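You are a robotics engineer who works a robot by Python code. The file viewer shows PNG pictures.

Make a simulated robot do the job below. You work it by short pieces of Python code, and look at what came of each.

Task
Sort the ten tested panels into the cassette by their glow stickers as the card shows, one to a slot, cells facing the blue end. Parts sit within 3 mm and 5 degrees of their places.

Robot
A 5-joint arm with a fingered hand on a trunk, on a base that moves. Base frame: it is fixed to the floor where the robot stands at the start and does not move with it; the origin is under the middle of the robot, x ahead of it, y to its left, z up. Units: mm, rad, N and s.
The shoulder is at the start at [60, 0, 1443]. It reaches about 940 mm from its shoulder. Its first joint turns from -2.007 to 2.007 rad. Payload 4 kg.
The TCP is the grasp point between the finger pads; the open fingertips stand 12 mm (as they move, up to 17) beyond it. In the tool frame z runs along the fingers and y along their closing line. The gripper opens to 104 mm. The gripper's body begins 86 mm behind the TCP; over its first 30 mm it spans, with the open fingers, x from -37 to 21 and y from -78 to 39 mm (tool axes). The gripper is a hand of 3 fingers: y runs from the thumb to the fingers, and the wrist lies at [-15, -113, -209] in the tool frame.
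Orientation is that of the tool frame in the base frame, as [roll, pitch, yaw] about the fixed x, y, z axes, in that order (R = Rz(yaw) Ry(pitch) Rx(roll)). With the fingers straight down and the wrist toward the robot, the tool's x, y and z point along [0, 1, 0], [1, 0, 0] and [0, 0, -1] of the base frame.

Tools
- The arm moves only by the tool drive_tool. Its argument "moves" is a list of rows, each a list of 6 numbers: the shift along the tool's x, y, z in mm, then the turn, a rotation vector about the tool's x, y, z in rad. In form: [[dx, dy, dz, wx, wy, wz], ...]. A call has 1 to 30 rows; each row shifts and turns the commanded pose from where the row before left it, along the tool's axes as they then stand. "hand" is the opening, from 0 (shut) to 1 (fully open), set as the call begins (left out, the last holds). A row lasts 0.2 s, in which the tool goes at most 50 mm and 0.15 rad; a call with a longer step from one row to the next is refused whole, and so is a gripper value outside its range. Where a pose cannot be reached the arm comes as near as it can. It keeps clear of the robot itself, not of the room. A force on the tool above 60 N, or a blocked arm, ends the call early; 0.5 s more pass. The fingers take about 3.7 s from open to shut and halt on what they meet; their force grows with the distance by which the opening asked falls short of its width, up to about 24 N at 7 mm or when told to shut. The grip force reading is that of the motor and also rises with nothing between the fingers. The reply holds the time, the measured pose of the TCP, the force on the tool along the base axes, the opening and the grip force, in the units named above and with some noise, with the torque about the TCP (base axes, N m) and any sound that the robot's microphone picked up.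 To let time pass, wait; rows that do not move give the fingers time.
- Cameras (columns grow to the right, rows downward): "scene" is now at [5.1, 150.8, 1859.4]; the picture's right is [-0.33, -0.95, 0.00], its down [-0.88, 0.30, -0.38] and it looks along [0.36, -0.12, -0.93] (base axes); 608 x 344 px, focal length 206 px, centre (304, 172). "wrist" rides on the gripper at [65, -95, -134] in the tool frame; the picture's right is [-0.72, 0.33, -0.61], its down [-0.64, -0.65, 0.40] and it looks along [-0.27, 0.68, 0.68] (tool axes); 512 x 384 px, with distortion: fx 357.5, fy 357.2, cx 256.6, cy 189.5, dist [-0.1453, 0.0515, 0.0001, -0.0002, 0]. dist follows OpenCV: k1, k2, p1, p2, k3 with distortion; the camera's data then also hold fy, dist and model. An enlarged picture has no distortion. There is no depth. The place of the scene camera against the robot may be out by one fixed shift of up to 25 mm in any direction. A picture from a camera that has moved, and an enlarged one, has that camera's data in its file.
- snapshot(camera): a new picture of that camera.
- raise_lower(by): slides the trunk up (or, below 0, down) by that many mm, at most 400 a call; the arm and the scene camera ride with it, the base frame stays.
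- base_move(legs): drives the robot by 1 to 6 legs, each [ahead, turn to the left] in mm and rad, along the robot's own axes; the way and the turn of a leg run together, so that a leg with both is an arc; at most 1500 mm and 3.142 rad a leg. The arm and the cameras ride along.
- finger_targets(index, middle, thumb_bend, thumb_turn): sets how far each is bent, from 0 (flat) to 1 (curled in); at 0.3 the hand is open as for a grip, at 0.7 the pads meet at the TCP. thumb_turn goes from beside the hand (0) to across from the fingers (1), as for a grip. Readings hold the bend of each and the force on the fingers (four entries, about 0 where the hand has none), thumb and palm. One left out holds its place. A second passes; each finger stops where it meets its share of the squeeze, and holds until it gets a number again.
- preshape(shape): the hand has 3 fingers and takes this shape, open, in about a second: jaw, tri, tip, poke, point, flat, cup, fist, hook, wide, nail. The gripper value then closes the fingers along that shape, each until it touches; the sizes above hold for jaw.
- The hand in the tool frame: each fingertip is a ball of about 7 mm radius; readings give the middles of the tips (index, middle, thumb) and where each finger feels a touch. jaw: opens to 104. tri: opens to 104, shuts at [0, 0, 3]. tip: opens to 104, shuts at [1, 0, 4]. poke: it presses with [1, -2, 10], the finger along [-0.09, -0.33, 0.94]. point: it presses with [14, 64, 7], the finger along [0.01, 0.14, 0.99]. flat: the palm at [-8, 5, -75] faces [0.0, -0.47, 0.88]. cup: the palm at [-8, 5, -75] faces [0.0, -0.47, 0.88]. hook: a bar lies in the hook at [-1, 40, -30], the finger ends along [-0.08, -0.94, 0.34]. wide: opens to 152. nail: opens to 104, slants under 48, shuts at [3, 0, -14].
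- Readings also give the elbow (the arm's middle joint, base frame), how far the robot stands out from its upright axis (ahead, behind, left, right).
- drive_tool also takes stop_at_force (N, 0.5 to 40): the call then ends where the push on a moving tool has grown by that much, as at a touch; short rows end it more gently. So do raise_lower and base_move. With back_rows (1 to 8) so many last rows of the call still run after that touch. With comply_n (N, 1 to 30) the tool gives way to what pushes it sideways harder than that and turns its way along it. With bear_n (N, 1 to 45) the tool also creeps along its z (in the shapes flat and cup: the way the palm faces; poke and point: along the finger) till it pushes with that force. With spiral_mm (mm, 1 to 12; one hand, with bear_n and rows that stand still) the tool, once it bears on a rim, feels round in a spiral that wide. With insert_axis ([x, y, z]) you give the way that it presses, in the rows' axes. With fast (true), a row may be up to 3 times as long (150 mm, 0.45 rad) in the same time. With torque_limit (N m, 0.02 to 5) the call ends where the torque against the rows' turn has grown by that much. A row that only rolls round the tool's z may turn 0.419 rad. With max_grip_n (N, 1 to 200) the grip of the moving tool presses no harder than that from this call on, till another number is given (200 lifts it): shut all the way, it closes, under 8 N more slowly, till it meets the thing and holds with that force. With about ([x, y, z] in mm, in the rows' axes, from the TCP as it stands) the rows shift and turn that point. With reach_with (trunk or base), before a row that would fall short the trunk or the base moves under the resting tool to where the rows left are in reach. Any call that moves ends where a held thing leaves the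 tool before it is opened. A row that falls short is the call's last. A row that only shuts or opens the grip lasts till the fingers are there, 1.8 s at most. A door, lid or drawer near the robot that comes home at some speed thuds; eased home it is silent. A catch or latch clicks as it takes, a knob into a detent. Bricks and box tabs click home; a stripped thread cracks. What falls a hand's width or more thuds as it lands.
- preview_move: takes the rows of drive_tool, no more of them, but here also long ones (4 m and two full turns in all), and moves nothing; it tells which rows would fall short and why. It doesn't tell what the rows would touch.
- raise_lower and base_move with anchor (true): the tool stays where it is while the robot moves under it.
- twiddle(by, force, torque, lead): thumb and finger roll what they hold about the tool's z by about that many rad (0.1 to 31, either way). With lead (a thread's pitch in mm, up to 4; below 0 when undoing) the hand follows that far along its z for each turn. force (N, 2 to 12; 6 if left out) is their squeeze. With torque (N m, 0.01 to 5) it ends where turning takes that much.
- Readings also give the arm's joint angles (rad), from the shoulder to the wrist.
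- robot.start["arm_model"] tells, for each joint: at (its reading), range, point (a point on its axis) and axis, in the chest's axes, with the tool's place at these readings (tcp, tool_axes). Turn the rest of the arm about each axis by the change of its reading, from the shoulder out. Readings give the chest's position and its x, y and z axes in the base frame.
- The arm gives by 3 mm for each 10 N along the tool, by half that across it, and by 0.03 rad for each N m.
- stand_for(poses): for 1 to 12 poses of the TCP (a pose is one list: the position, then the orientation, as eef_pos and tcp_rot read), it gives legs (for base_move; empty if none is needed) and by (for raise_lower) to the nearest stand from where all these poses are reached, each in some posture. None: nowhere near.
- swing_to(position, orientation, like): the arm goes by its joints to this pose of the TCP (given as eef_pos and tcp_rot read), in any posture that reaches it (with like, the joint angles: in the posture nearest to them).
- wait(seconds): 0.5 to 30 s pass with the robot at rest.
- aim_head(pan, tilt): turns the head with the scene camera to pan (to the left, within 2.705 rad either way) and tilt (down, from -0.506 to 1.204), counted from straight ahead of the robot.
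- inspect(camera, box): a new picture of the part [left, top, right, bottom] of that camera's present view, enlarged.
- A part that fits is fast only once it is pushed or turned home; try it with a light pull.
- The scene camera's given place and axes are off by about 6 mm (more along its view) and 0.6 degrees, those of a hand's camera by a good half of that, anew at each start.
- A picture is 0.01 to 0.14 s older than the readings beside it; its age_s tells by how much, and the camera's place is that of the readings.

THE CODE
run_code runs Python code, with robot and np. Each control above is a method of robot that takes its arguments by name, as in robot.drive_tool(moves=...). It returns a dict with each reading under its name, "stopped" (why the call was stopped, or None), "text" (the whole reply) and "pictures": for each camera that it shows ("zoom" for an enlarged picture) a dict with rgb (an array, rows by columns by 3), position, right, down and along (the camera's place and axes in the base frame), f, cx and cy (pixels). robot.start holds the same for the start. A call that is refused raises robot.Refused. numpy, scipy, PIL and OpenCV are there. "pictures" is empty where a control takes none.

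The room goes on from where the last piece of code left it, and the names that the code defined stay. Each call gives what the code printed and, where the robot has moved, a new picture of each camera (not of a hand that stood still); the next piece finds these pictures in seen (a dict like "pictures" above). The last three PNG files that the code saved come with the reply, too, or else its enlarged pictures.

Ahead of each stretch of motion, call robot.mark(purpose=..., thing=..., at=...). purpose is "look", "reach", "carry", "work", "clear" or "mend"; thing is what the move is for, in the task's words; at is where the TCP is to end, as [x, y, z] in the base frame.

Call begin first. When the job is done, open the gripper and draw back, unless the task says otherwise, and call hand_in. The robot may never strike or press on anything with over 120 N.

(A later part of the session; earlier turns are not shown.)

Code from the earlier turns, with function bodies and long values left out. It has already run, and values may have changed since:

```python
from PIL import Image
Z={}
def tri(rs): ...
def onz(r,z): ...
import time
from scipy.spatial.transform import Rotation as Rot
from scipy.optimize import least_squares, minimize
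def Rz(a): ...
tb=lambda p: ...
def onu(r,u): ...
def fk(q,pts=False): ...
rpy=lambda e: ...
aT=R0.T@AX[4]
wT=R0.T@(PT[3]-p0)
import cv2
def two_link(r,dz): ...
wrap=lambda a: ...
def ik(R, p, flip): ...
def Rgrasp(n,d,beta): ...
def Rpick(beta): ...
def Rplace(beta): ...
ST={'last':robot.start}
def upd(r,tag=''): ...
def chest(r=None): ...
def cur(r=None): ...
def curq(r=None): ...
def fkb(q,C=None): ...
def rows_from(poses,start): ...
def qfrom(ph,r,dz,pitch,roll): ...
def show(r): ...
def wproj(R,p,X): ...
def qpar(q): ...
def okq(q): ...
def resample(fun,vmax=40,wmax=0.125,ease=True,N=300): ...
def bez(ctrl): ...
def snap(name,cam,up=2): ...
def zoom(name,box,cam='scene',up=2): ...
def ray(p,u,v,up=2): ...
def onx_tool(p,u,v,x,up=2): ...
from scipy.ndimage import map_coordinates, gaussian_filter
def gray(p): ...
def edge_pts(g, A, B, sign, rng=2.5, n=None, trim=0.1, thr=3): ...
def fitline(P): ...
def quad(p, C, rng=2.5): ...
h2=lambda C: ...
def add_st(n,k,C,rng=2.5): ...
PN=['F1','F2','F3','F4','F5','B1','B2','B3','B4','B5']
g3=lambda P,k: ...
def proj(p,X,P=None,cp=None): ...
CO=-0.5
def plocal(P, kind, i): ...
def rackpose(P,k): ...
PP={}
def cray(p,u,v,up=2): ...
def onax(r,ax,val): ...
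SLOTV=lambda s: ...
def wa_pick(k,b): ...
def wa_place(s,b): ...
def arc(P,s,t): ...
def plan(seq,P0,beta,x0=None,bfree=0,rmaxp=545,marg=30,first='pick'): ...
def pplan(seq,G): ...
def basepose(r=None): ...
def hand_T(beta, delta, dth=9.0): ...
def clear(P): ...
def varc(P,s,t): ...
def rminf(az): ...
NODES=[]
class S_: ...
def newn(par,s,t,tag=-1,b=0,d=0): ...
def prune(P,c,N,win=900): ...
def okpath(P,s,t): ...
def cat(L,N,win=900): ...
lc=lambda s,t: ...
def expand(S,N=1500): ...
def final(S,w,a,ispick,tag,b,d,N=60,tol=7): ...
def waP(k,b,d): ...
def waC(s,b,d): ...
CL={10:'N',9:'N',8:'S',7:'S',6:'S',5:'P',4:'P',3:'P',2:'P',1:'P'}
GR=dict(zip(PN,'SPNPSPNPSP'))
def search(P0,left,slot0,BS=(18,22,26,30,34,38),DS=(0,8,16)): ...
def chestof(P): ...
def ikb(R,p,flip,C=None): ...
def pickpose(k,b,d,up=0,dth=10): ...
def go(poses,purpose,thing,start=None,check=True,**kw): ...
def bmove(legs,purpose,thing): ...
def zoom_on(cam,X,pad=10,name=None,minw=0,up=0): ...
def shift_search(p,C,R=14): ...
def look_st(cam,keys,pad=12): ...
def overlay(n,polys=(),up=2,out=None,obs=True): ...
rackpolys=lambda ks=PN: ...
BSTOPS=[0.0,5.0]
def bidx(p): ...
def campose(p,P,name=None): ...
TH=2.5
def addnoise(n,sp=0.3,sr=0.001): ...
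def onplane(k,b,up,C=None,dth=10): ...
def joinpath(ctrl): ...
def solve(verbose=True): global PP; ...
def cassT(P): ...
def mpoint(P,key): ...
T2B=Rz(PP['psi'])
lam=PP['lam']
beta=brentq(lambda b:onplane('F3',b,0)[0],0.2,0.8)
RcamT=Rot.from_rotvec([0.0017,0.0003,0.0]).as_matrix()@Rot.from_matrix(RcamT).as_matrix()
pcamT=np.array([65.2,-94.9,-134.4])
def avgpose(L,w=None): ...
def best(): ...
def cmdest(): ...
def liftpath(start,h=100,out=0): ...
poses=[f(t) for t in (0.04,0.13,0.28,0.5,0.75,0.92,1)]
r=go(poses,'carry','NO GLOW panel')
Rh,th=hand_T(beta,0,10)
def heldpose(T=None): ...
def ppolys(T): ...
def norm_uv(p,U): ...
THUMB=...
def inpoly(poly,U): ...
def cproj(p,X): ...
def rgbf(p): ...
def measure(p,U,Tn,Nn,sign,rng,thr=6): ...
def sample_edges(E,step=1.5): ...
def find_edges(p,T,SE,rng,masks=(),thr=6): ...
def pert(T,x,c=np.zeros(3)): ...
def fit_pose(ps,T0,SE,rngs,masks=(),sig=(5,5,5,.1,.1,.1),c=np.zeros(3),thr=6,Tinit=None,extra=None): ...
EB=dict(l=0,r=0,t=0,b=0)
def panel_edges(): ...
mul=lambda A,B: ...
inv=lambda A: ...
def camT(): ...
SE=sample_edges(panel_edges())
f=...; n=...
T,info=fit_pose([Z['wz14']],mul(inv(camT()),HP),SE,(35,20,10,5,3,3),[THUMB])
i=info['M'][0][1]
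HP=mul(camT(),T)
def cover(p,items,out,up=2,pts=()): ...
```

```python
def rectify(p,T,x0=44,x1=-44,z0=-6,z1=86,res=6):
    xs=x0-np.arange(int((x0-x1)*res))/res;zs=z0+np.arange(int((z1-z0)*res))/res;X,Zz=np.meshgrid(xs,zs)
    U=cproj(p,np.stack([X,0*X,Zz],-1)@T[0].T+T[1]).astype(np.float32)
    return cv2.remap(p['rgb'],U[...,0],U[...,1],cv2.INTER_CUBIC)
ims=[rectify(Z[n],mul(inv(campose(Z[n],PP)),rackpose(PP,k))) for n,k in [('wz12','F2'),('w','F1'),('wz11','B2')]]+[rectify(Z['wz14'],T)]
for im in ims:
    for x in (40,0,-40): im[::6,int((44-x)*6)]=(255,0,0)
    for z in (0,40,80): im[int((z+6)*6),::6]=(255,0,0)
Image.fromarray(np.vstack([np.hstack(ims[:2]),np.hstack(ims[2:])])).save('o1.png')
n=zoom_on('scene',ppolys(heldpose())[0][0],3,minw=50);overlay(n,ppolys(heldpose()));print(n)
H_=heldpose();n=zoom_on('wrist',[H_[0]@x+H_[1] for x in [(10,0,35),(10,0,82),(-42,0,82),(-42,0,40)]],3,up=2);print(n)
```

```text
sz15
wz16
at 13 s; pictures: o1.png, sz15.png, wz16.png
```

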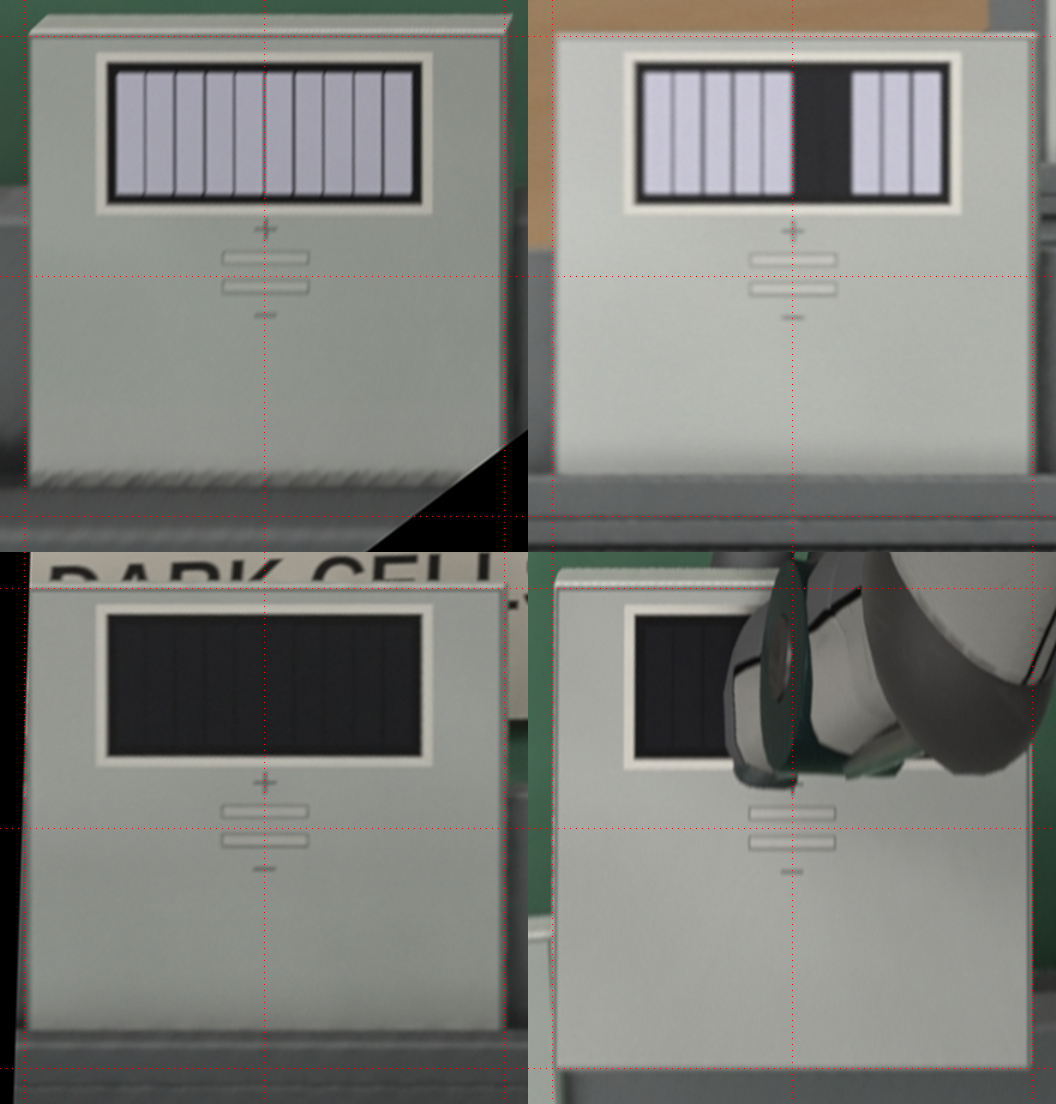

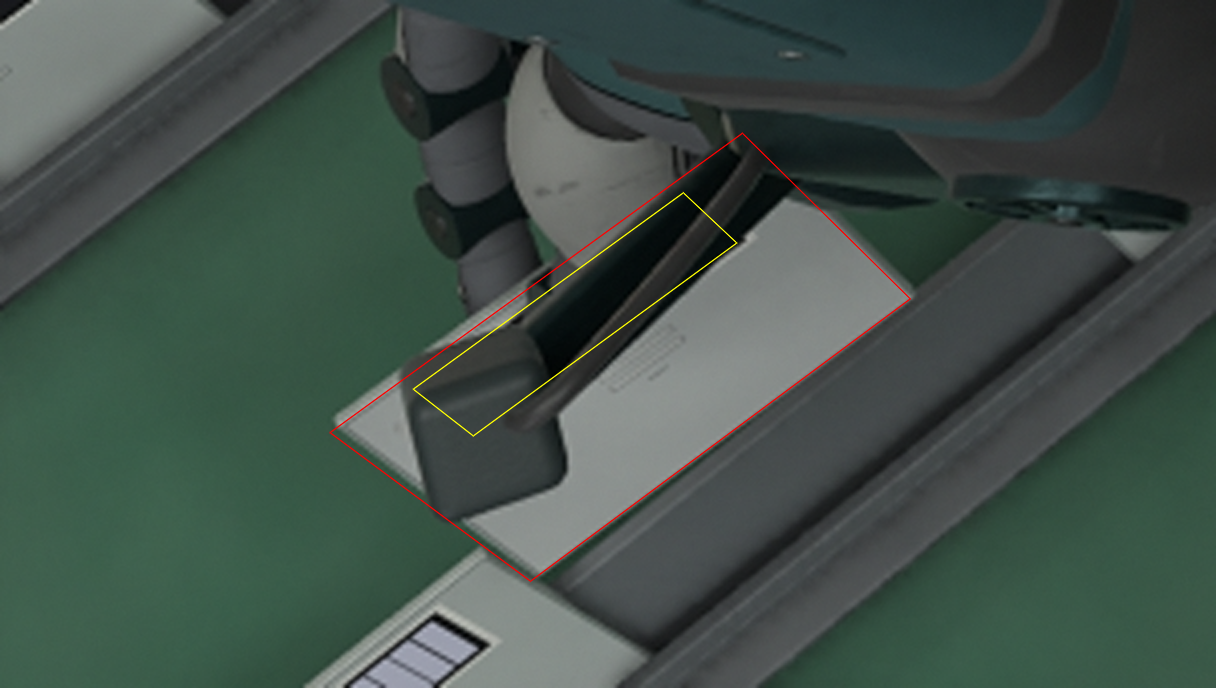

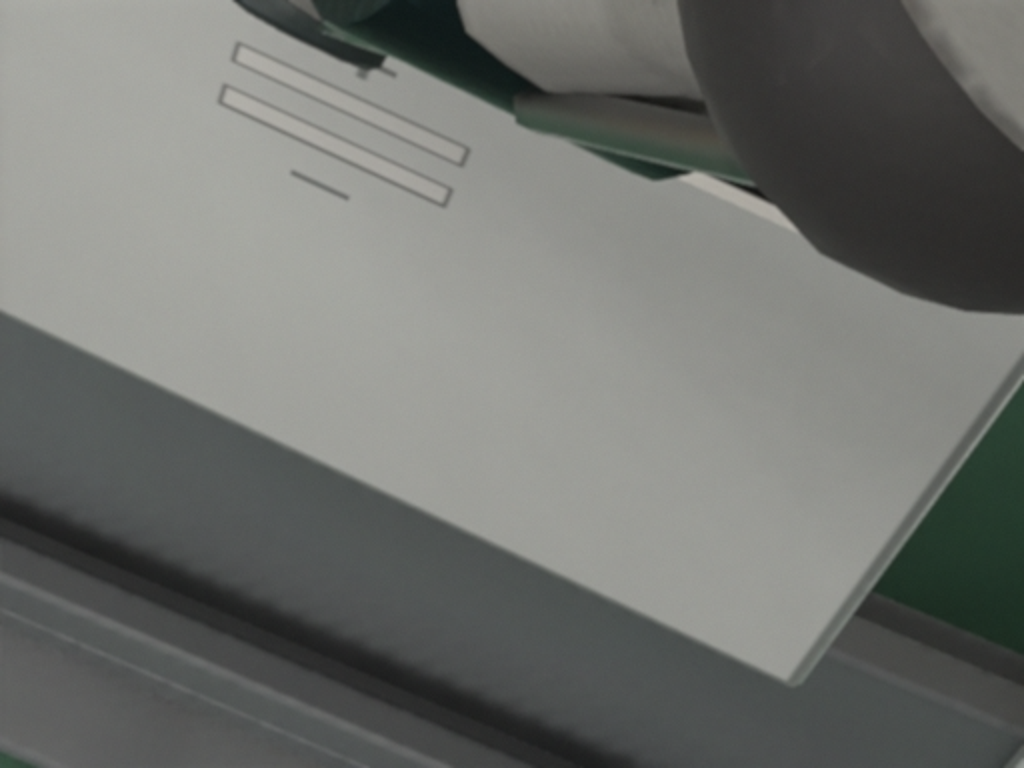

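```python
def measure(p,U,Tn,Nn,sign,rng,thr=6):
    # sign: +1/-1/0 step edge, 2 dark line, -2 first drop going outward
    s=np.arange(-rng-3,rng+3.01,0.5)
    XY=U[:,None,None]+s[None,:,None,None]*Nn[:,None,None]+np.array([-2,-1,0,1,2.])[None,None,:,None]*Tn[:,None,None]
    pr=np.stack([map_coordinates(c,[XY[...,1],XY[...,0]],order=1,mode='nearest').mean(2) for c in rgbf(p)],-1)
    d=pr[:,5:-3]-pr[:,3:-5];m=np.linalg.norm(d,axis=2);m=np.where(sign[:,None]*d.sum(2)>=0,m,0);ss=s[4:-4]
    g=pr.mean(2);rid=(np.minimum(pr[:,:-8].mean(2),pr[:,8:].mean(2))-g[:,4:-4]);rid=np.where(rid>0,((g[:,:-8]+g[:,8:])/2-g[:,4:-4]),0)
    m=np.where(sign[:,None]==2,rid,m)
    i=np.argmax(m*np.exp(-0.35*(ss/rng)**2),1)
    pk=np.zeros_like(m,bool);pk[:,1:-1]=(m[:,1:-1]>=m[:,:-2])&(m[:,1:-1]>m[:,2:])&(m[:,1:-1]>np.maximum(thr,0.25*m.max(1))[:,None])
    i=np.where(sign==-2,np.argmax(pk,1),i)
    ok=(i>0)&(i<len(ss)-1);i=np.clip(i,1,len(ss)-2);j=np.arange(len(U))
    a,b,c=m[j,i-1],m[j,i],m[j,i+1];den=a-2*b+c;o=np.clip(np.where(den<0,0.5*(a-c)/np.minimum(den,-1e-9),0),-1,1)*0.5
    return ss[i]+o,ok&(b>thr)&((sign!=2)|(rng<=3.5))
PZ=[35.8,38.2,40.6,43.0,46.5];FX=39.1;FB=78.4;PX=7.2
def panel_edges():
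    w=PP['sw']/2;a=PP['so'];b=a+PP['sh'];l=FX;r=-FX;H=FB
    return [((w,0,a),(-w,0,a),(0,0,-1),1),((w,0,b),(-w,0,b),(0,0,1),1),((w,0,a),(w,0,b),(1,0,0),1),((-w,0,a),(-w,0,b),(-1,0,0),1),
            ((l,0,0),(l,0,H),(1,0,0),-2),((r,0,0),(r,0,H),(-1,0,0),-2),((l,TH+0.12,0),(r,TH+0.12,0),(0,1,0),-1),((l,0,H),(r,0,H),(0,0,1),-1)]+[((PX,0,z),(-PX,0,z),(0,0,1),2) for z in PZ[:4]]+[((1.8,0,PZ[4]),(-1.8,0,PZ[4]),(0,0,1),2)]+[((s*PX,0,PZ[j]),(s*PX,0,PZ[j+1]),(s,0,0),2) for s in (1,-1) for j in (0,2)]
SE=sample_edges(panel_edges())
def edge_off(p,T,SE,masks,rng=3):
    i,U,N=find_edges(p,T,SE,rng,masks);f=lambda Y:cproj(p,Y@T[0].T+T[1])
    e=((U-f(SE[0][i]))*N).sum(1)/((f(SE[0][i]+SE[2][i])-f(SE[0][i]))*N).sum(1)
    return [round(float(np.median(e[SE[4][i]==j])),2) if (SE[4][i]==j).sum()>1 else None for j in range(SE[4].max()+1)]
for n,k in [('wz12','F2'),('wz13','F4'),('wz6','F2'),('wz7','F4'),('wz2','F4'),('w','F1')]:
    p=Z[n];T=mul(inv(campose(p,PP)),rackpose(PP,k));print(n,edge_off(p,T,SE,[THUMB] if n not in('wz2','w') else [],2.5))
PINCH=np.array([0,TH/2,10.])
def inhand(out='o1',coarse=True):
    global HP
    H_=heldpose();W=lambda L:[H_[0]@x+H_[1] for x in L]
    p=Z[zoom_on('wrist',W([(40,0,0),(-40,0,0),(40,0,80),(-40,0,80)]),14)]
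    T0=mul(inv(camT()),HP);T,info=fit_pose([p],T0,SE,(35,20,10,5,3) if coarse else (10,5,3),[THUMB],c=PINCH)
    HP=mul(camT(),T);H_=heldpose()
    ps=[Z[zoom_on('wrist',W(L),4)] for L in ([(40,3,0),(5,3,0),(40,0,80),(5,0,60)],[(10,0,35),(10,0,80),(-40,0,80),(-40,0,35)])]
    T,info=fit_pose(ps,T,SE,(5,3.5,3.5),[THUMB],c=PINCH);HP=mul(camT(),T);Ti=inv(HP)
    print('inhand n',info['n'],'mad %.2f'%info['mad'],'tips',[(Ti[0]@t+Ti[1]).round(1).tolist() for t in ST['last']['fingertips']],'normal',HP[0][:,1].round(3),'beta %.1f'%np.degrees(np.arctan2(Ti[0][0,2],Ti[0][2,2])))
    if out: cover(p,[(T,panel_edges(),(255,0,0))],out)
    return T,ps
T,ps=inhand()
for p in ps:print(edge_off(p,T,SE,[THUMB],3.5))
```

```text
wz12 [-0.04, -0.03, -0.0, -0.02, -0.12, 0.06, -0.03, None, -0.02, -0.14, -0.07, -0.16, -0.02, -0.28, -0.29, 0.11, 0.11]
wz13 [-0.01, -0.04, 0.0, -0.01, -0.01, -0.24, 0.03, None, 0.0, -0.18, -0.05, -0.21, -0.03, 0.1, 0.1, -0.27, -0.27]
wz6 [-0.01, -0.03, 0.0, 0.02, -0.16, 0.06, -0.02, None, -0.06, -0.27, -0.1, -0.28, -0.1, -0.28, -0.29, 0.12, 0.11]
wz7 [-0.04, -0.02, 0.0, 0.01, 0.02, 0.06, 0.04, None, -0.07, -0.21, -0.13, -0.23, -0.09, 0.11, 0.11, -0.27, -0.27]
wz2 [0.02, 0.04, 0.04, 0.03, -0.17, -0.08, 0.03, -2.21, None, None, None, None, -0.64, -0.19, -0.23, None, None]
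w [0.03, -0.02, 0.02, 0.03, 0.25, 0.2, 29.65, 1.31, 0.37, 0.17, 0.35, 0.18, 0.37, None, None, 0.06, None]
inhand n 284 mad 0.18 tips [[7.3, 7.1, 7.2], [-6.6, 7.4, 15.1], [2.8, -4.8, 8.6]] normal [-0.045  0.999  0.025] beta 28.3
[0.07, 0.06, 0.12, None, -0.01, None, 0.0, 0.03, 0.13, -0.2, 0.1, -0.19, 0.03, -0.09, -0.08, -0.02, -0.03]
[None, None, None, None, None, 0.0, None, -0.0, 0.13, -0.23, 0.09, -0.22, 0.01, -0.09, -0.09, -0.02, -0.02]
at 13 s; pictures: o1.png
```

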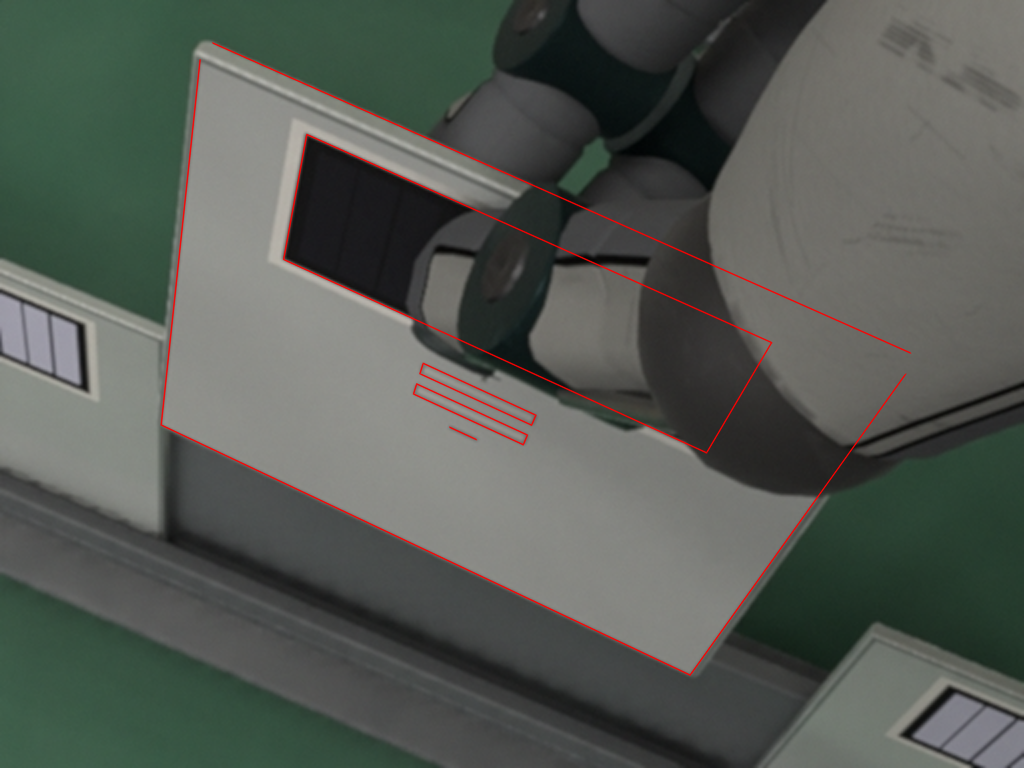

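```python
PZ=[35.85,37.9,40.62,42.7,46.45];PX=7.13;SE=sample_edges(panel_edges());T,ps=inhand(None,False)
RS=np.column_stack([[-1,0,0],[0,1,0],[0,0,-1.]])
def slotpose(s,h,C=None,dx=0,dy=0):
    return mul(C or cassT(PP),(RS,np.array([dx,(5.5-s)*PP['cp']-TH/2+dy,h+79.2])))
def toolfor(Tp): return mul(Tp,inv(HP))
def wa_of(T,flip): return tb(T[1]+T[0]@wT),tb(T[0]@aT)*(-1 if flip else 1)
SETTLE=HP[0]@hand_T(beta,0,10)[0]   # turn of the panel in the hand after the lift
print(np.degrees(Rot.from_matrix(SETTLE).as_rotvec()))
def waP(k,b,d): return wa_of(pickpose(k,b,d),False)
def waC(s,b,d):
    Rh,th=hand_T(b,d,10);return wa_of(mul(slotpose(s,0),(Rh@SETTLE.T,th)),True)
def search(P0,left,slot0,held=None,BS=(18,22,26,30,34),DS=(0,7,14),NB=200,quiet=False):
    NODES.clear();S=S_(np.array([P0]),np.zeros(1),np.array([-1]))
    if held:
        E=expand(S);S=final(cat([S,E,expand(E)],1500),*held,False,slot0,0,0,N=200,tol=2);slot0-=1
    lay={frozenset(left):S}
    for sl in range(slot0,0,-1):
        nx={}
        for rem,S in lay.items():
            E=expand(S,2500);U=cat([S,E,expand(S_(E.P[:900],E.c[:900],E.i[:900]),3000)],3000)
            for k in rem:
                if GR[k]!=CL[sl]: continue
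                for b in np.radians(BS):
                    for d in DS:
                        A=final(U,*waP(k,b,d),True,k,b,d,N=120)
                        if not len(A.c): continue
                        A.c=A.c+0.7*d*d+1.0*(np.degrees(b)-24)**2
                        B=final(cat([A,expand(A,1500)],1500),*waC(sl,b,d),False,sl,b,d)
                        if len(B.c): nx.setdefault(rem-{k},[]).append(B)
        lay={k:cat(v,NB,600) for k,v in nx.items()}
    S=list(lay.values())[0];i=S.i[0];out=[];print('cost',S.c[0])
    while i>=0:
        par,s,t,tag,b,d=NODES[i//100000];j=i%100000;out.append((s[j],t[j],tag,b,d));i=par[j]
    out=out[::-1];P=np.array(P0)
    for s,t,tag,b,d in out:
        P=arc(P,s,t);print(tag,'leg %.0f %.0f'%(s,np.degrees(t)),'P %.0f %.0f %.0f'%(P[0],P[1],np.degrees(P[2])),'b %.0f d %.0f'%(np.degrees(b),d) if tag!=-1 else '')
    return out
LEFT=[k for k in PN if k!='F3']
held=wa_of(toolfor(slotpose(10,0)),True);print(held,np.degrees(np.arctan2(held[1][1],held[1][0])))
t0=time.time();PL=search(basepose(),LEFT,10,held,BS=(19,24,29,34),DS=(0,12));print(time.time()-t0)
for z in (800,806,812):print(z,[tb(onz(cray(Z[n],*uv),z)).round(1)[:2] for n,uv in [('t',(146,612)),('t',(1122,452)),('w1z',(0,326)),('w1z',(305,505)),('w',(0,505)),('w',(84,767)),('sz3',(1216,345))]])
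```

```text
inhand n 284 mad 0.11 tips [[7.3, 7.1, 7.1], [-6.6, 7.5, 15.1], [2.8, -4.8, 8.6]] normal [-0.046  0.999  0.024] beta 28.3
[1.354 1.789 2.631]
(array([ 651.747, -451.118, 1099.915]), array([ 0.396, -0.621,  0.677])) -57.4945732780851
cost 7254.422367693861
10 leg 151 25 P 323 -34 5 b 0 d 0
B2 leg -56 0 P 267 -39 5 b 34 d 0
9 leg 64 -5 P 331 -36 0 b 34 d 0
B4 leg 45 0 P 376 -36 0 b 24 d 12
8 leg 0 0 P 376 -36 0 b 24 d 12
-1 leg -150 60 P 252 -107 60 
F5 leg -166 20 P 196 -262 80 b 24 d 0
-1 leg 200 0 P 230 -65 80 
7 leg 184 -65 P 348 63 15 b 24 d 0
-1 leg -300 -30 P 51 63 -15 
F1 leg 0 0 P 51 63 -15 b 29 d 0
6 leg 324 15 P 372 21 0 b 29 d 0
B3 leg 0 0 P 372 21 0 b 29 d 12
5 leg 0 0 P 372 21 0 b 29 d 12
-1 leg -150 60 P 248 -51 60 
B5 leg -346 10 P 103 -364 70 b 19 d 12
-1 leg 200 30 P 120 -167 100 
4 leg 468 -85 P 348 193 15 b 19 d 12
F2 leg -48 15 P 304 174 30 b 29 d 12
3 leg 0 0 P 304 174 30 b 29 d 12
-1 leg -200 60 P 208 9 90 
F4 leg -170 5 P 216 -161 95 b 24 d 0
-1 leg 150 0 P 203 -12 95 
2 leg 283 -85 P 360 193 10 b 24 d 0
B1 leg 0 0 P 360 193 10 b 29 d 0
1 leg 0 0 P 360 193 10 b 29 d 0
42.085092306137085
800 [array([371.5, 578.6]), array([ 371.2, -585.5]), array([369.3, 381.3]), array([368.3, 262.7]), array([370. , 436.8]), array([369.2, 383.6]), array([369.2, 241.3])]
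806 [array([369.4, 576.2]), array([ 369. , -581.4]), array([365.9, 379.3]), array([364.9, 263. ]), array([360.3, 429.4]), array([359.5, 377.6]), array([368.4, 240.6])]
812 [array([367.2, 573.8]), array([ 366.9, -577.3]), array([362.4, 377.4]), array([361.5, 263.2]), array([350.6, 422.1]), array([349.8, 371.6]), array([367.7, 239.9])]
at 13 s; pictures: 212_zoom.png, 214_zoom.png, 216_zoom.png
```

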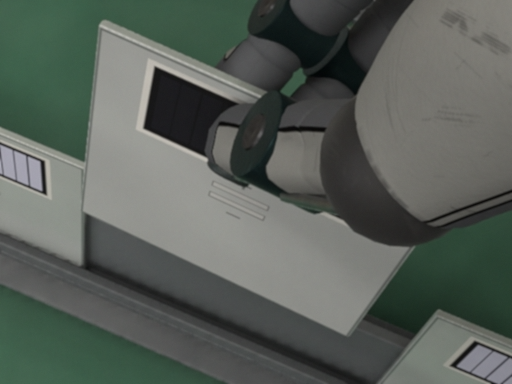

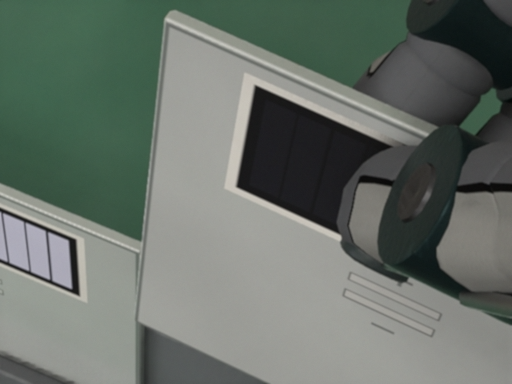

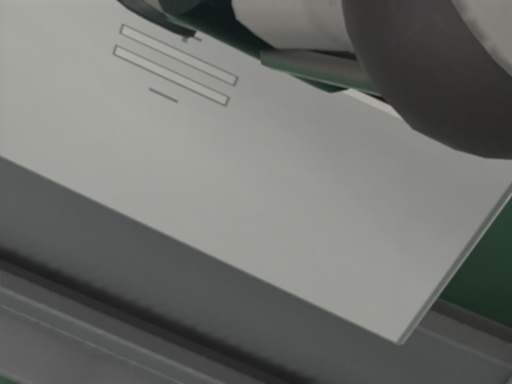

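```python
EXTRA=[lambda P:np.array([(P['cz']-P['ch']-800)/0.6])];solve();T2B=Rz(PP['psi'])
def leg_to(wa,t,P=None):
    P=basepose() if P is None else P;w,a=wa;ph=np.arctan2(a[1],a[0])
    def lat(s):
        Q=arc(P,s,t);return -np.sin(ph)*(w[0]-Q[0]-60*np.cos(Q[2]))+np.cos(ph)*(w[1]-Q[1]-60*np.sin(Q[2]))+0.3*np.cos(ph-Q[2])
    return (-lat(0)/(lat(1)-lat(0)),t)
BOX=[((369,-580,0),(940,580,800)),((440,20,800),(495,515,888)),((600,20,800),(655,515,888)),((492,-362,800),(587,-42,857))]
def boxes(): return BOX+[((498,SLOTV(s)-3,800),(581,SLOTV(s)+3,885)) for s in DONE]
DONE={}
SLOTV=lambda s:PP['cv']+(5.5-s)*PP['cp']
HANDPTS=[((6,18,4),8),((-11,18,4),8),((0,-18,3),8),((0,35,-40),22),((0,-35,-50),18),((-8,-20,-100),55),((65,-100,-145),28),((-15,-113,-209),60)]
def clearance(T,heldp):
    X=[(T[1]+T[0]@np.array(x),r) for x,r in HANDPTS]
    if heldp:
        H_=mul(T,HP);X+=[(H_[1]+H_[0]@np.array([x,1,z]),1) for x in (-40,-20,0,20,40) for z in (0,40,80)]
    P=np.array([tb(x) for x,r in X]);r=np.array([r for x,r in X])
    d=[(np.linalg.norm(np.maximum(0,np.maximum(np.array(lo)-P,P-np.array(hi))),axis=1)-r).min() for lo,hi in boxes()]
    k=(P[:,1]>105-r)&(P[:,2]<1060+r)
    if k.any(): d.append((((695+(P[k,2]-800)*0.58)-P[k,0])*0.86-r[k]).min())
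    return min(d)
leg=leg_to(wa_of(toolfor(slotpose(10,0)),True),np.radians(25));P1=arc(basepose(),*leg);C1=chestof(P1);print(leg,P1,clear(P1).min())
def swing_to_slot(s,h,C=None,q0=None):
    a=qpar(curq() if q0 is None else q0);q,lat=ikb(*toolfor(slotpose(s,h)),True,C);b=qpar(q)
    m1=a+(b-a)*0.33;m1[2]=max(a[2],-215);m2=a+(b-a)*0.8;m2[2]=-215;m3=b.copy();m3[2]+=55
    f=bez([a,m1,m2,m3,b]);return (lambda t:fkb(qfrom(*f(t)),C)),f,lat
F,f,lat=swing_to_slot(10,22,C1);poses=resample(F);print(lat,len(poses))
print([round(clearance(T,True)) for T in poses]);print([tb(p).round().tolist() for R,p in poses]);print([np.degrees(qfrom(*f(t))).round().tolist() for t in np.linspace(0,1,6)])
print('during base',[round(clearance(fkb(curq(),chestof(arc(basepose(),leg[0]*t,leg[1]*t))),True)) for t in np.linspace(0,1,8)])
```

```text
rms 0.52 psi -0.1753±0.002; lam 0.2631±0.001; zt 887.3±0.6; uF 478.9±0.7; uB 639±0.8; W 79.74±0.2; sw 52.48±0.09; sh 23.67±0.05; so 4.318±0.1; vF1 463.4±0.9; vF2 365.5±0.8; vF3 267.5±0.8; vF4 169.5±0.8; vF5 71.35±0.9; vB1 463.6±0.9; vB2 365.5±0.8; vB3 267.5±0.8; vB4 169.5±0.8; vB5 71.43±0.9; ss0 9.519±1; sp0 -1.522±2; sr0 0.01906±0.0009; wp0 -2.716±0.6; wr0 0.001846±0.001; ss1 -9.724±2; sp1 0.9504±2; sr1 0.002466±0.001; wp1 3.159±0.6; wr1 0.0005069±0.001; ss2 8.966±5; sp2 -2.385±5; sr2 0.01566±0.002; wp2 -1.469±0.7; wr2 -9.741e-05±0.002; H 80±0.5; od1_0 -0.4898±0.7; od1_1 0.08013±0.7; od1_2 0.0001223±0.0008; cpsi -0.1755±0.002; cu 539.9±0.9; cv -202±1; cz 849.9±1; cmid 37.82±0.1; cp 29.95±0.07; cdz 0.01234±0.4; cow 45.59±0.3; col 158.1±0.4; ch 49.78±1; cwi 40.67±0.4; cri 35.39±0.4
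[]
(np.float64(152.25698800282058), np.float64(0.4363323129985824)) [324.165 -33.74    0.089] 75.15900904357301
-3.439026841078885e-12 24
[21, 16, 27, 28, 15, 3, 5, 8, 13, 19, 27, 59, 89, 102, 99, 95, 88, 81, 75, 67, 56, 43, 26, 13]
[[497.0, 353.0, 980.0], [521.0, 339.0, 977.0], [553.0, 317.0, 973.0], [583.0, 291.0, 971.0], [610.0, 262.0, 969.0], [634.0, 231.0, 968.0], [654.0, 197.0, 968.0], [672.0, 161.0, 969.0], [686.0, 124.0, 971.0], [696.0, 86.0, 974.0], [703.0, 48.0, 977.0], [707.0, 8.0, 981.0], [707.0, -31.0, 984.0], [703.0, -70.0, 988.0], [696.0, -109.0, 991.0], [685.0, -147.0, 994.0], [671.0, -184.0, 996.0], [652.0, -219.0, 996.0], [631.0, -251.0, 995.0], [608.0, -279.0, 992.0], [583.0, -303.0, 986.0], [558.0, -323.0, 975.0], [542.0, -334.0, 957.0], [539.0, -336.0, 944.0]]
[[-65.0, 69.0, 127.0, -50.0, 59.0], [-29.0, 63.0, 120.0, -14.0, 2.0], [8.0, 64.0, 109.0, 19.0, -55.0], [37.0, 70.0, 96.0, 46.0, -101.0], [56.0, 77.0, 83.0, 63.0, -130.0], [63.0, 85.0, 74.0, 68.0, -140.0]]
during base [23, 23, 23, 23, 23, 23, 23, 23]
at 13 s; pictures: none, as the robot has not moved
```

```python
from scipy.interpolate import RegularGridInterpolator
RM=RegularGridInterpolator(([-460,-345,-290,-240,-190,-100],[-120,0,20,35,50,65,80,95,120]),np.array([[20,20,20,20,20,60,60,62,62],[20,20,20,20,60,165,100,62,62],[30,30,30,40,155,227,196,196,196],[130,130,130,144,206,258,237,227,227],[200,200,200,205,245,285,270,260,260],[260,260,260,265,300,330,320,310,310]],float),bounds_error=False,fill_value=None)
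def shape_path(a,b,heldp,C=None,lead_in=None,lead_out=None,want=22):
    pre=[a]+([lead_in] if lead_in is not None else []);post=([lead_out] if lead_out is not None else [])+[b]
    A,B=pre[-1],post[0];ts=np.linspace(0,1,26)
    c0=clearance(fkb(qfrom(*a),C),heldp);c1=clearance(fkb(qfrom(*b),C),heldp)
    need=np.minimum(want,np.minimum(c0-1+ts*150,c1-1+(1-ts)*150))
    def mk(x):
        m1=A+(B-A)*0.3;m2=A+(B-A)*0.78
        m1[1:4]+=x[:3]*[50,30,0.2];m2[1:4]+=x[3:]*[50,30,0.2];return bez(pre+[m1,m2]+post)
    def cost(x):
        f=mk(x);Q=np.array([f(t) for t in ts]);T=[fkb(qfrom(*q),C) for q in Q];P=np.array([t[1] for t in T]);Wp=np.array([t[1]+t[0]@wT for t in T])
        cl=np.array([clearance(t,heldp) for t in T]);rm=RM(np.c_[Q[:,2],np.degrees(Q[:,0])])
        return np.linalg.norm(np.diff(P,axis=0),axis=1).sum()+0.5*np.linalg.norm(np.diff(Wp,axis=0),axis=1).sum()+2*(x**2).sum()+1.5*(np.maximum(0,need-cl)**2).sum()+0.5*(np.maximum(0,rm+12-Q[:,1])**2).sum()+(np.maximum(0,np.hypot(Q[:,1],Q[:,2])-680)**2).sum()
    s=minimize(cost,np.array([0,2,0,0,2,0.]),method='BFGS',options={'maxiter':25,'eps':1e-3});f=mk(s.x)
    poses=resample(lambda t:fkb(qfrom(*f(t)),C),vmax=42,wmax=0.135)
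    print('rows',len(poses),'clear',[round(clearance(T,heldp)) for T in poses]);return poses
def swing_to_slot(s,h,C=None,**kw):
    q,lat=ikb(*toolfor(slotpose(s,h,**kw)),True,C);b=qpar(q);m=b.copy();m[2]+=50;print('lat %.1f'%lat,'q',np.degrees(q).round())
    return shape_path(qpar(curq()),b,True,C,lead_out=m)
r=bmove([leg],'carry','NO GLOW panel')
poses=swing_to_slot(10,16);print([tb(p).round().tolist() for R,p in poses])
r=go(poses,'carry','NO GLOW panel',start=best());show(r)
```

```text
base stopped None at [326.3 -34.5] 4.98 off [ 2.2 -0.8] -0.13 clock 14.5
lat -0.9 q [  62.   86.   73.   68. -140.]
rows 21 clear [24, 22, 19, 28, 41, 36, 32, 30, 36, 47, 49, 53, 56, 56, 50, 44, 38, 34, 28, 19, 7]
[[495.0, 347.0, 982.0], [512.0, 323.0, 983.0], [532.0, 287.0, 982.0], [550.0, 250.0, 980.0], [565.0, 212.0, 977.0], [577.0, 173.0, 973.0], [586.0, 133.0, 970.0], [591.0, 92.0, 968.0], [592.0, 51.0, 966.0], [592.0, 10.0, 966.0], [589.0, -29.0, 966.0], [585.0, -66.0, 967.0], [581.0, -100.0, 968.0], [577.0, -132.0, 969.0], [573.0, -165.0, 970.0], [568.0, -197.0, 970.0], [562.0, -230.0, 969.0], [555.0, -265.0, 966.0], [547.0, -302.0, 961.0], [541.0, -328.0, 950.0], [540.0, -335.0, 938.0]]
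rows 21 stopped None err [1.2 0.5 0. ] [0.08 0.09 0.09] F [ 0.3 -0.   1.4] open 1.0 
{'stopped': None, 'clock': 19.1, 'eef_pos': [474.5, -423.8, 938.1], 'tcp_rot': [3.091, -0.494, 3.02], 'force': [0.3, -0.1, 1.4], 'torque': [0.03, -0.01, 0.05], 'opening': 1.0, 'gripper_force': 14.9, 'finger forces': [6.8, 6.0, 0.0, 0.1, 12.7, 0.0], 'fingertips': [[7.1, 6.1, 2.8], [-10.4, 3.8, 4.0], [1.4, -7.1, 2.3]], 'joint angles': [1.089, 1.506, 0.0, 1.274, 0.0, 1.192, -2.443], 'robot x, y, heading': [314.4, -91.9, -0.083], 'chest position': [315.3, -91.3, 1443.1]} hd -5.07
at 19 s; pictures: scene, wrist
```

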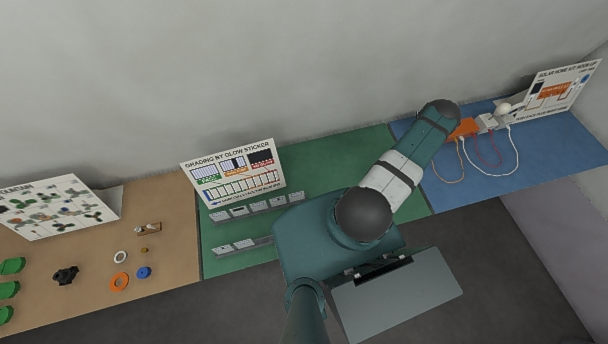

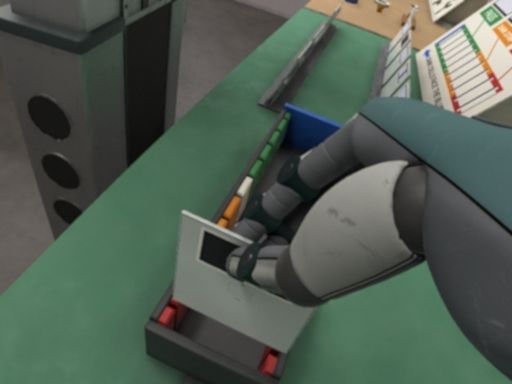

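```python
BSTOPS.append(14.0)
T,ps=inhand(None,False)
C=cassT(PP);W=lambda L:[C[0]@np.array(x,float)+C[1] for x in L]
y=-4.5*30
nL=zoom_on('wrist',W([(-46,y-20,0),(-30,y+20,0),(-30,y-20,0),(-46,y+20,0)]),4,minw=85,up=2)
nR=zoom_on('wrist',W([(46,y-20,0),(30,y+20,0),(30,y-20,0),(46,y+20,0)]),4,minw=85,up=2)
nF=zoom_on('wrist',W([(-46,-50,0),(-46,160,8),(10,160,8)]),4,up=2);print(nL,nR,nF)
zoom('col',[0,0,220,250],'wrist',up=0);
```

```text
inhand n 290 mad 0.20 tips [[8.2, 7.4, 5.2], [-6.5, 7.2, 15.1], [2.2, -5.1, 9.2]] normal [-0.113  0.991  0.074] beta 30.1
wz26 wz27 wz28
at 19 s; pictures: wz26.png, wz27.png, wz28.png
```

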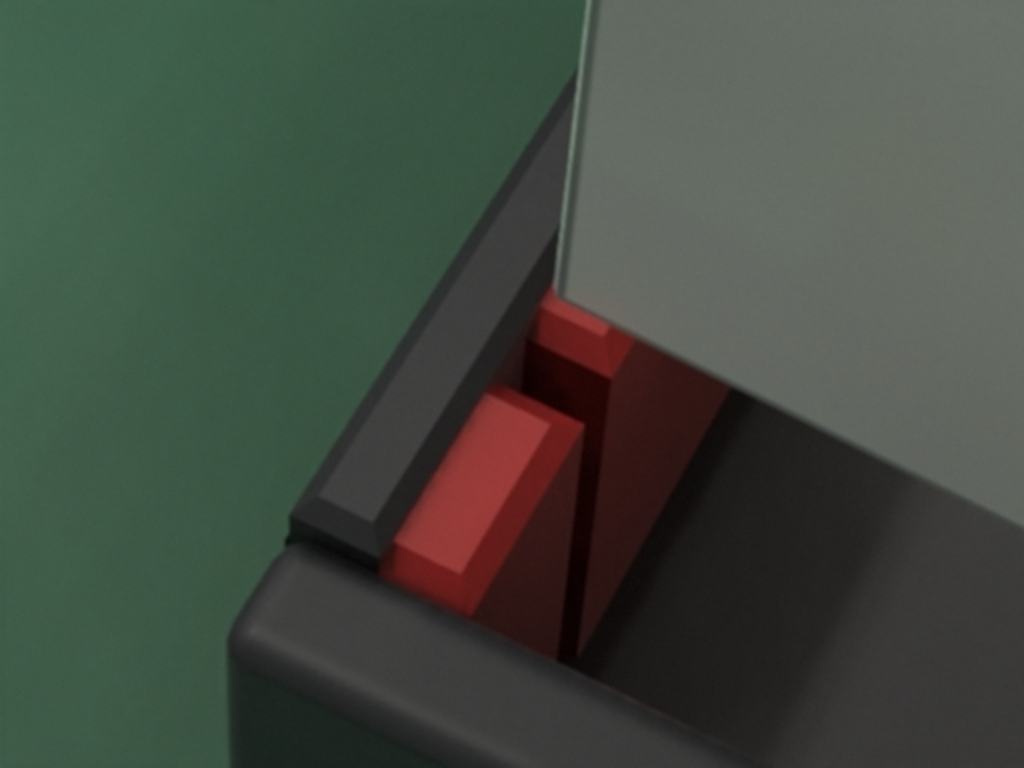

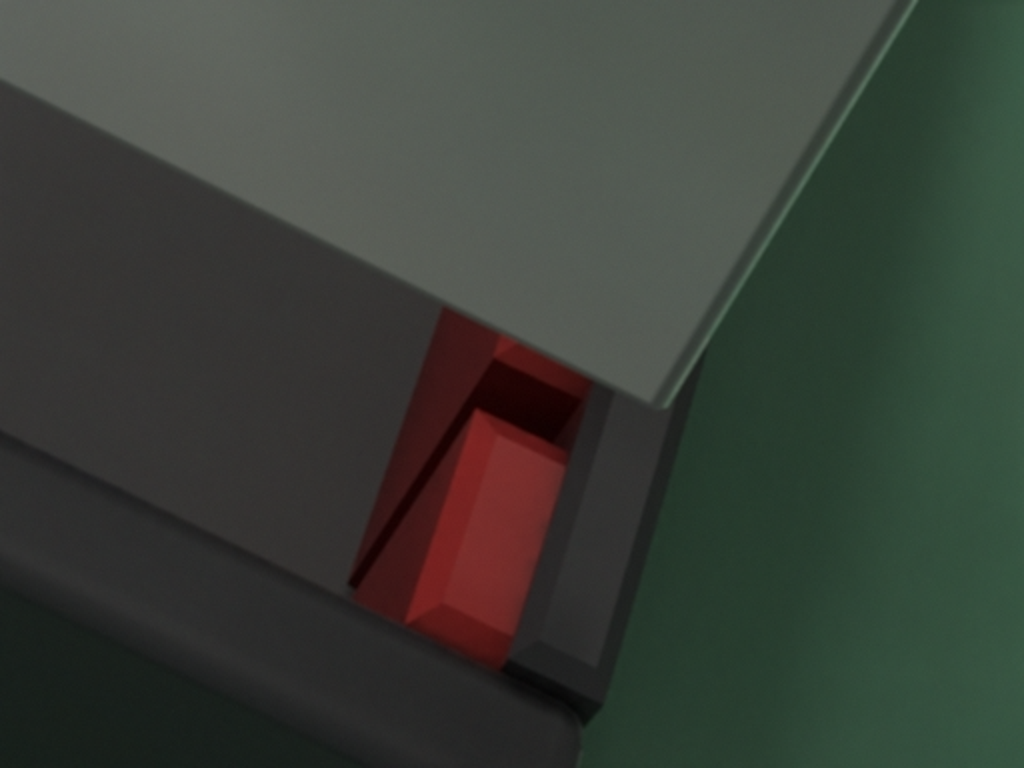

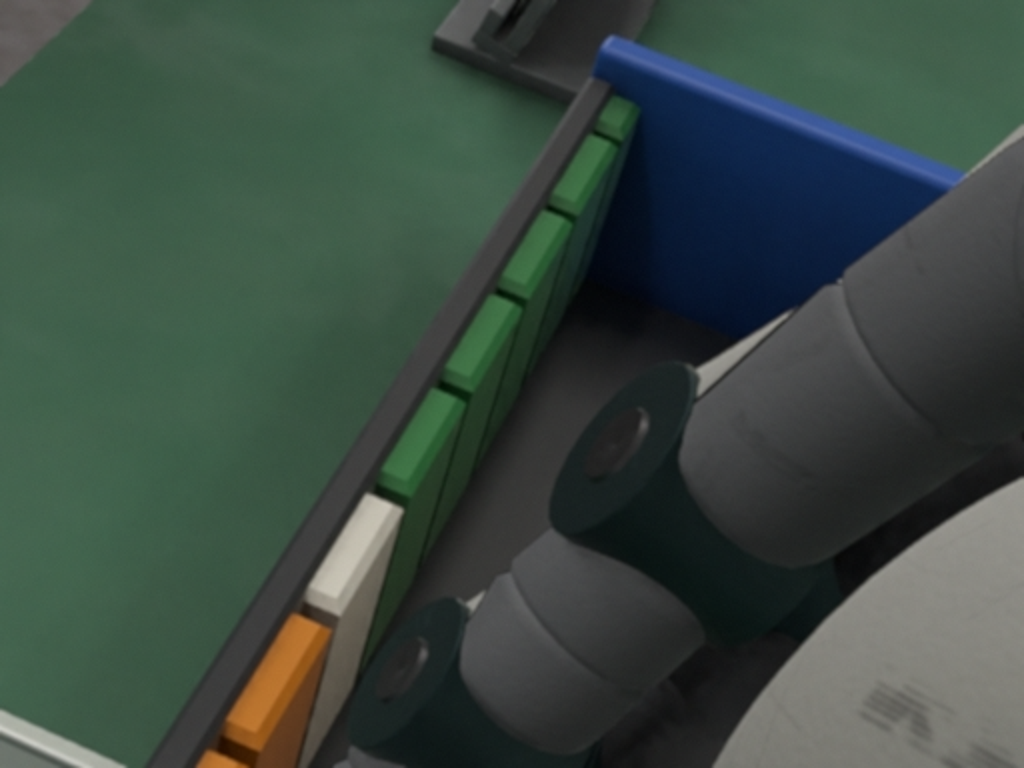

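```python
CS=dict(ri=35,wi=40.6,wo=45.6,gap=3.3,c=1.2,cz=1.2,wz=1.0,fl=46,wc=1.2)
def ribpt(S,j,side,end,kind):
    # rib j lies between slots j and j+1; end +1 = toward blue
    y=(5-j)*30+end*(15-S['gap']/2)
    return {'ti':(side*(S['ri']+S['c']),y-end*S['c'],0),'tw':(side*S['wi'],y-end*S['c'],0),'bi':(side*S['ri'],y,-S['cz']),'bw':(side*S['wi'],y,-S['cz']),'fi':(side*S['ri'],y,-S['fl']),
      'Wi':(side*(S['wi']+S['wc']),-S['wl'],S['wz']),'Wo':(side*(S['wo']-S['wc']),-S['wl'],S['wz']),'Wb':(side*S['wo'],-S['wl']-S['wc'],S['wz']-S['cz'])}[kind]
CS['wl']=151
CO_=[('wz26',(10,-1,1,'ti'),(550,421)),('wz26',(10,-1,1,'tw'),(487,394)),('wz26',(10,-1,1,'bi'),(584,425)),('wz26',(10,-1,1,'bw'),(502,387)),('wz26',(9,-1,-1,'ti'),(606,337)),('wz26',(9,-1,-1,'bi'),(611,377)),('wz26',(9,-1,-1,'bw'),(527,339)),('wz26',(9,-1,-1,'fi'),(579,655)),('wz26',(0,-1,0,'Wi'),(373,521)),('wz26',(0,-1,0,'Wo'),(319,497)),('wz26',(0,-1,0,'Wb'),(291,520)),
('wz27',(10,1,1,'ti'),(495,432)),('wz27',(10,1,1,'tw'),(566,464)),('wz27',(10,1,1,'bi'),(476,408)),('wz27',(9,1,-1,'bi'),(494,358)),('wz27',(9,1,-1,'ti'),(518,344)),('wz27',(9,1,-1,'bw'),(583,400)),('wz27',(9,1,-1,'fi'),(350,582)),('wz27',(0,1,0,'Wi'),(538,641)),('wz27',(0,1,0,'Wo'),(597,668)),('wz27',(0,1,0,'Wb'),(603,704))]
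for j,a_,b_ in [(6,(260,751),(331,631)),(5,(337,614),(403,509)),(4,(409,497),(467,402)),(3,(471,393),(523,307)),(2,(526,301),(572,222)),(1,(576,216),(617,147))]: CO_+=[('wz28',(j,-1,-1,'bi'),a_),('wz28',(j,-1,1,'bi'),b_)]
Tc0=mul(inv(campose(Z['wz26'],PP)),cassT(PP));ks=list(CS);c0=np.array([0,-135.,0])
def res(x):
    T=pert(Tc0,x[:6],c0);S=dict(zip(ks,x[6:]));return np.concatenate([cproj(Z[n],T[0]@ribpt(S,*k)+T[1])-h2(uv) for n,k,uv in CO_]+[x[:6]/[3,3,3,.005,.005,.005]])
s=least_squares(res,np.r_[np.zeros(6),list(CS.values())],loss='soft_l1');CS=dict(zip(ks,s.x[6:]));print(s.x[:6],{k:round(v,2) for k,v in CS.items()},res(s.x).round(1))
Tc=pert(Tc0,s.x[:6],c0)
def rel(Tc,Tp,s):
    D=mul(inv(Tc),Tp);y0=(5.5-s)*30
    c=[D[0]@np.array(x)+D[1]-[0,y0,0] for x in [(0,TH/2,79.2),(40,TH/2,79.2),(-40,TH/2,79.2),(0,TH/2,0)]]
    print('bottom mid',c[0].round(2),'L',c[1].round(1),'R',c[2].round(1),'top',c[3].round(1),'rot deg',np.degrees(Rot.from_matrix(D[0]@RS.T).as_rotvec()).round(2));return c[0]
rel(Tc,T,10)
for i in range(2):
    r=upd(robot.wait(seconds=1.0));print(r['clock'],r['fingertips'],r['finger forces'],r['force']);T,ps=inhand(None,False);rel(Tc,T,10)
Image.fromarray(Z['col']['rgb']).resize((1024,768),Image.BICUBIC).save('col.png')
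```

```text
[ 0.956 -0.419  0.858  0.003 -0.001  0.001] {'ri': np.float64(34.69), 'wi': np.float64(40.59), 'wo': np.float64(46.51), 'gap': np.float64(3.33), 'c': np.float64(1.39), 'cz': np.float64(1.49), 'wz': np.float64(2.72), 'fl': np.float64(43.43), 'wc': np.float64(1.16), 'wl': np.float64(149.09)} [ 1.8  1.5  0.5 -0.7  0.1  0.  -1.5 -1.3 -1.   1.4  0.2  1.1  0.   0.  -0.7  0.1 -0.   1.1 -0.1 -0.  -0.3 -1.7  0.9 -0.1 -0.3  0.3  0.6  0.4  0.1 -0.1  4.9
 -3.2 -0.4 -0.1 -0.4 -0.5  0.3 -0.6 -0.5 -0.2 -0.5  0.3 -0.6  0.3 -0.1 -0.5  1.1  0.9 -0.3  0.2  0.4 -0.  -0.7  0.5  0.6 -0.5 -0.6  0.7  0.8 -1.3 -0.   0.8
  0.6 -0.6  0.1  0.2  0.3 -0.1  0.3  0.6 -0.1  0.2]
bottom mid [ 2.77 -2.79 15.39] L [-37.2  -1.4  14.3] R [42.7 -4.2 16.5] top [ 0.9  3.2 94.3] rot deg [-4.31 -1.45 -2.01]
20.1 [[7.1, 6.1, 2.8], [-10.4, 3.8, 4.0], [1.4, -7.1, 2.3]] [6.8, 6.0, 0.1, 0.1, 12.7, 0.1] [-0.2, -0.7, -0.1]
inhand n 292 mad 0.20 tips [[8.2, 7.4, 5.2], [-6.5, 7.2, 15.1], [2.2, -5.1, 9.2]] normal [-0.113  0.991  0.074] beta 30.1
bottom mid [ 2.77 -2.82 15.41] L [-37.2  -1.5  14.3] R [42.7 -4.2 16.5] top [ 0.9  3.2 94.4] rot deg [-4.32 -1.45 -1.99]
21.1 [[7.1, 6.1, 2.8], [-10.7, 3.8, 4.4], [1.4, -7.1, 2.3]] [7.2, 5.3, 0.1, 0.1, 12.5, 0.1] [-0.1, -0.3, -0.3]
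inhand n 299 mad 0.21 tips [[8.5, 7.1, 4.9], [-6.1, 7.6, 15.4], [2.2, -5.1, 9.2]] normal [-0.146  0.986  0.081] beta 30.9
bottom mid [ 3.62 -4.47 15.44] L [-36.3  -2.1  13.9] R [43.5 -6.8 17. ] top [ 0.9  3.3 94.2] rot deg [-5.6  -2.11 -3.43]
at 21 s; pictures: scene, wrist, col.png
```

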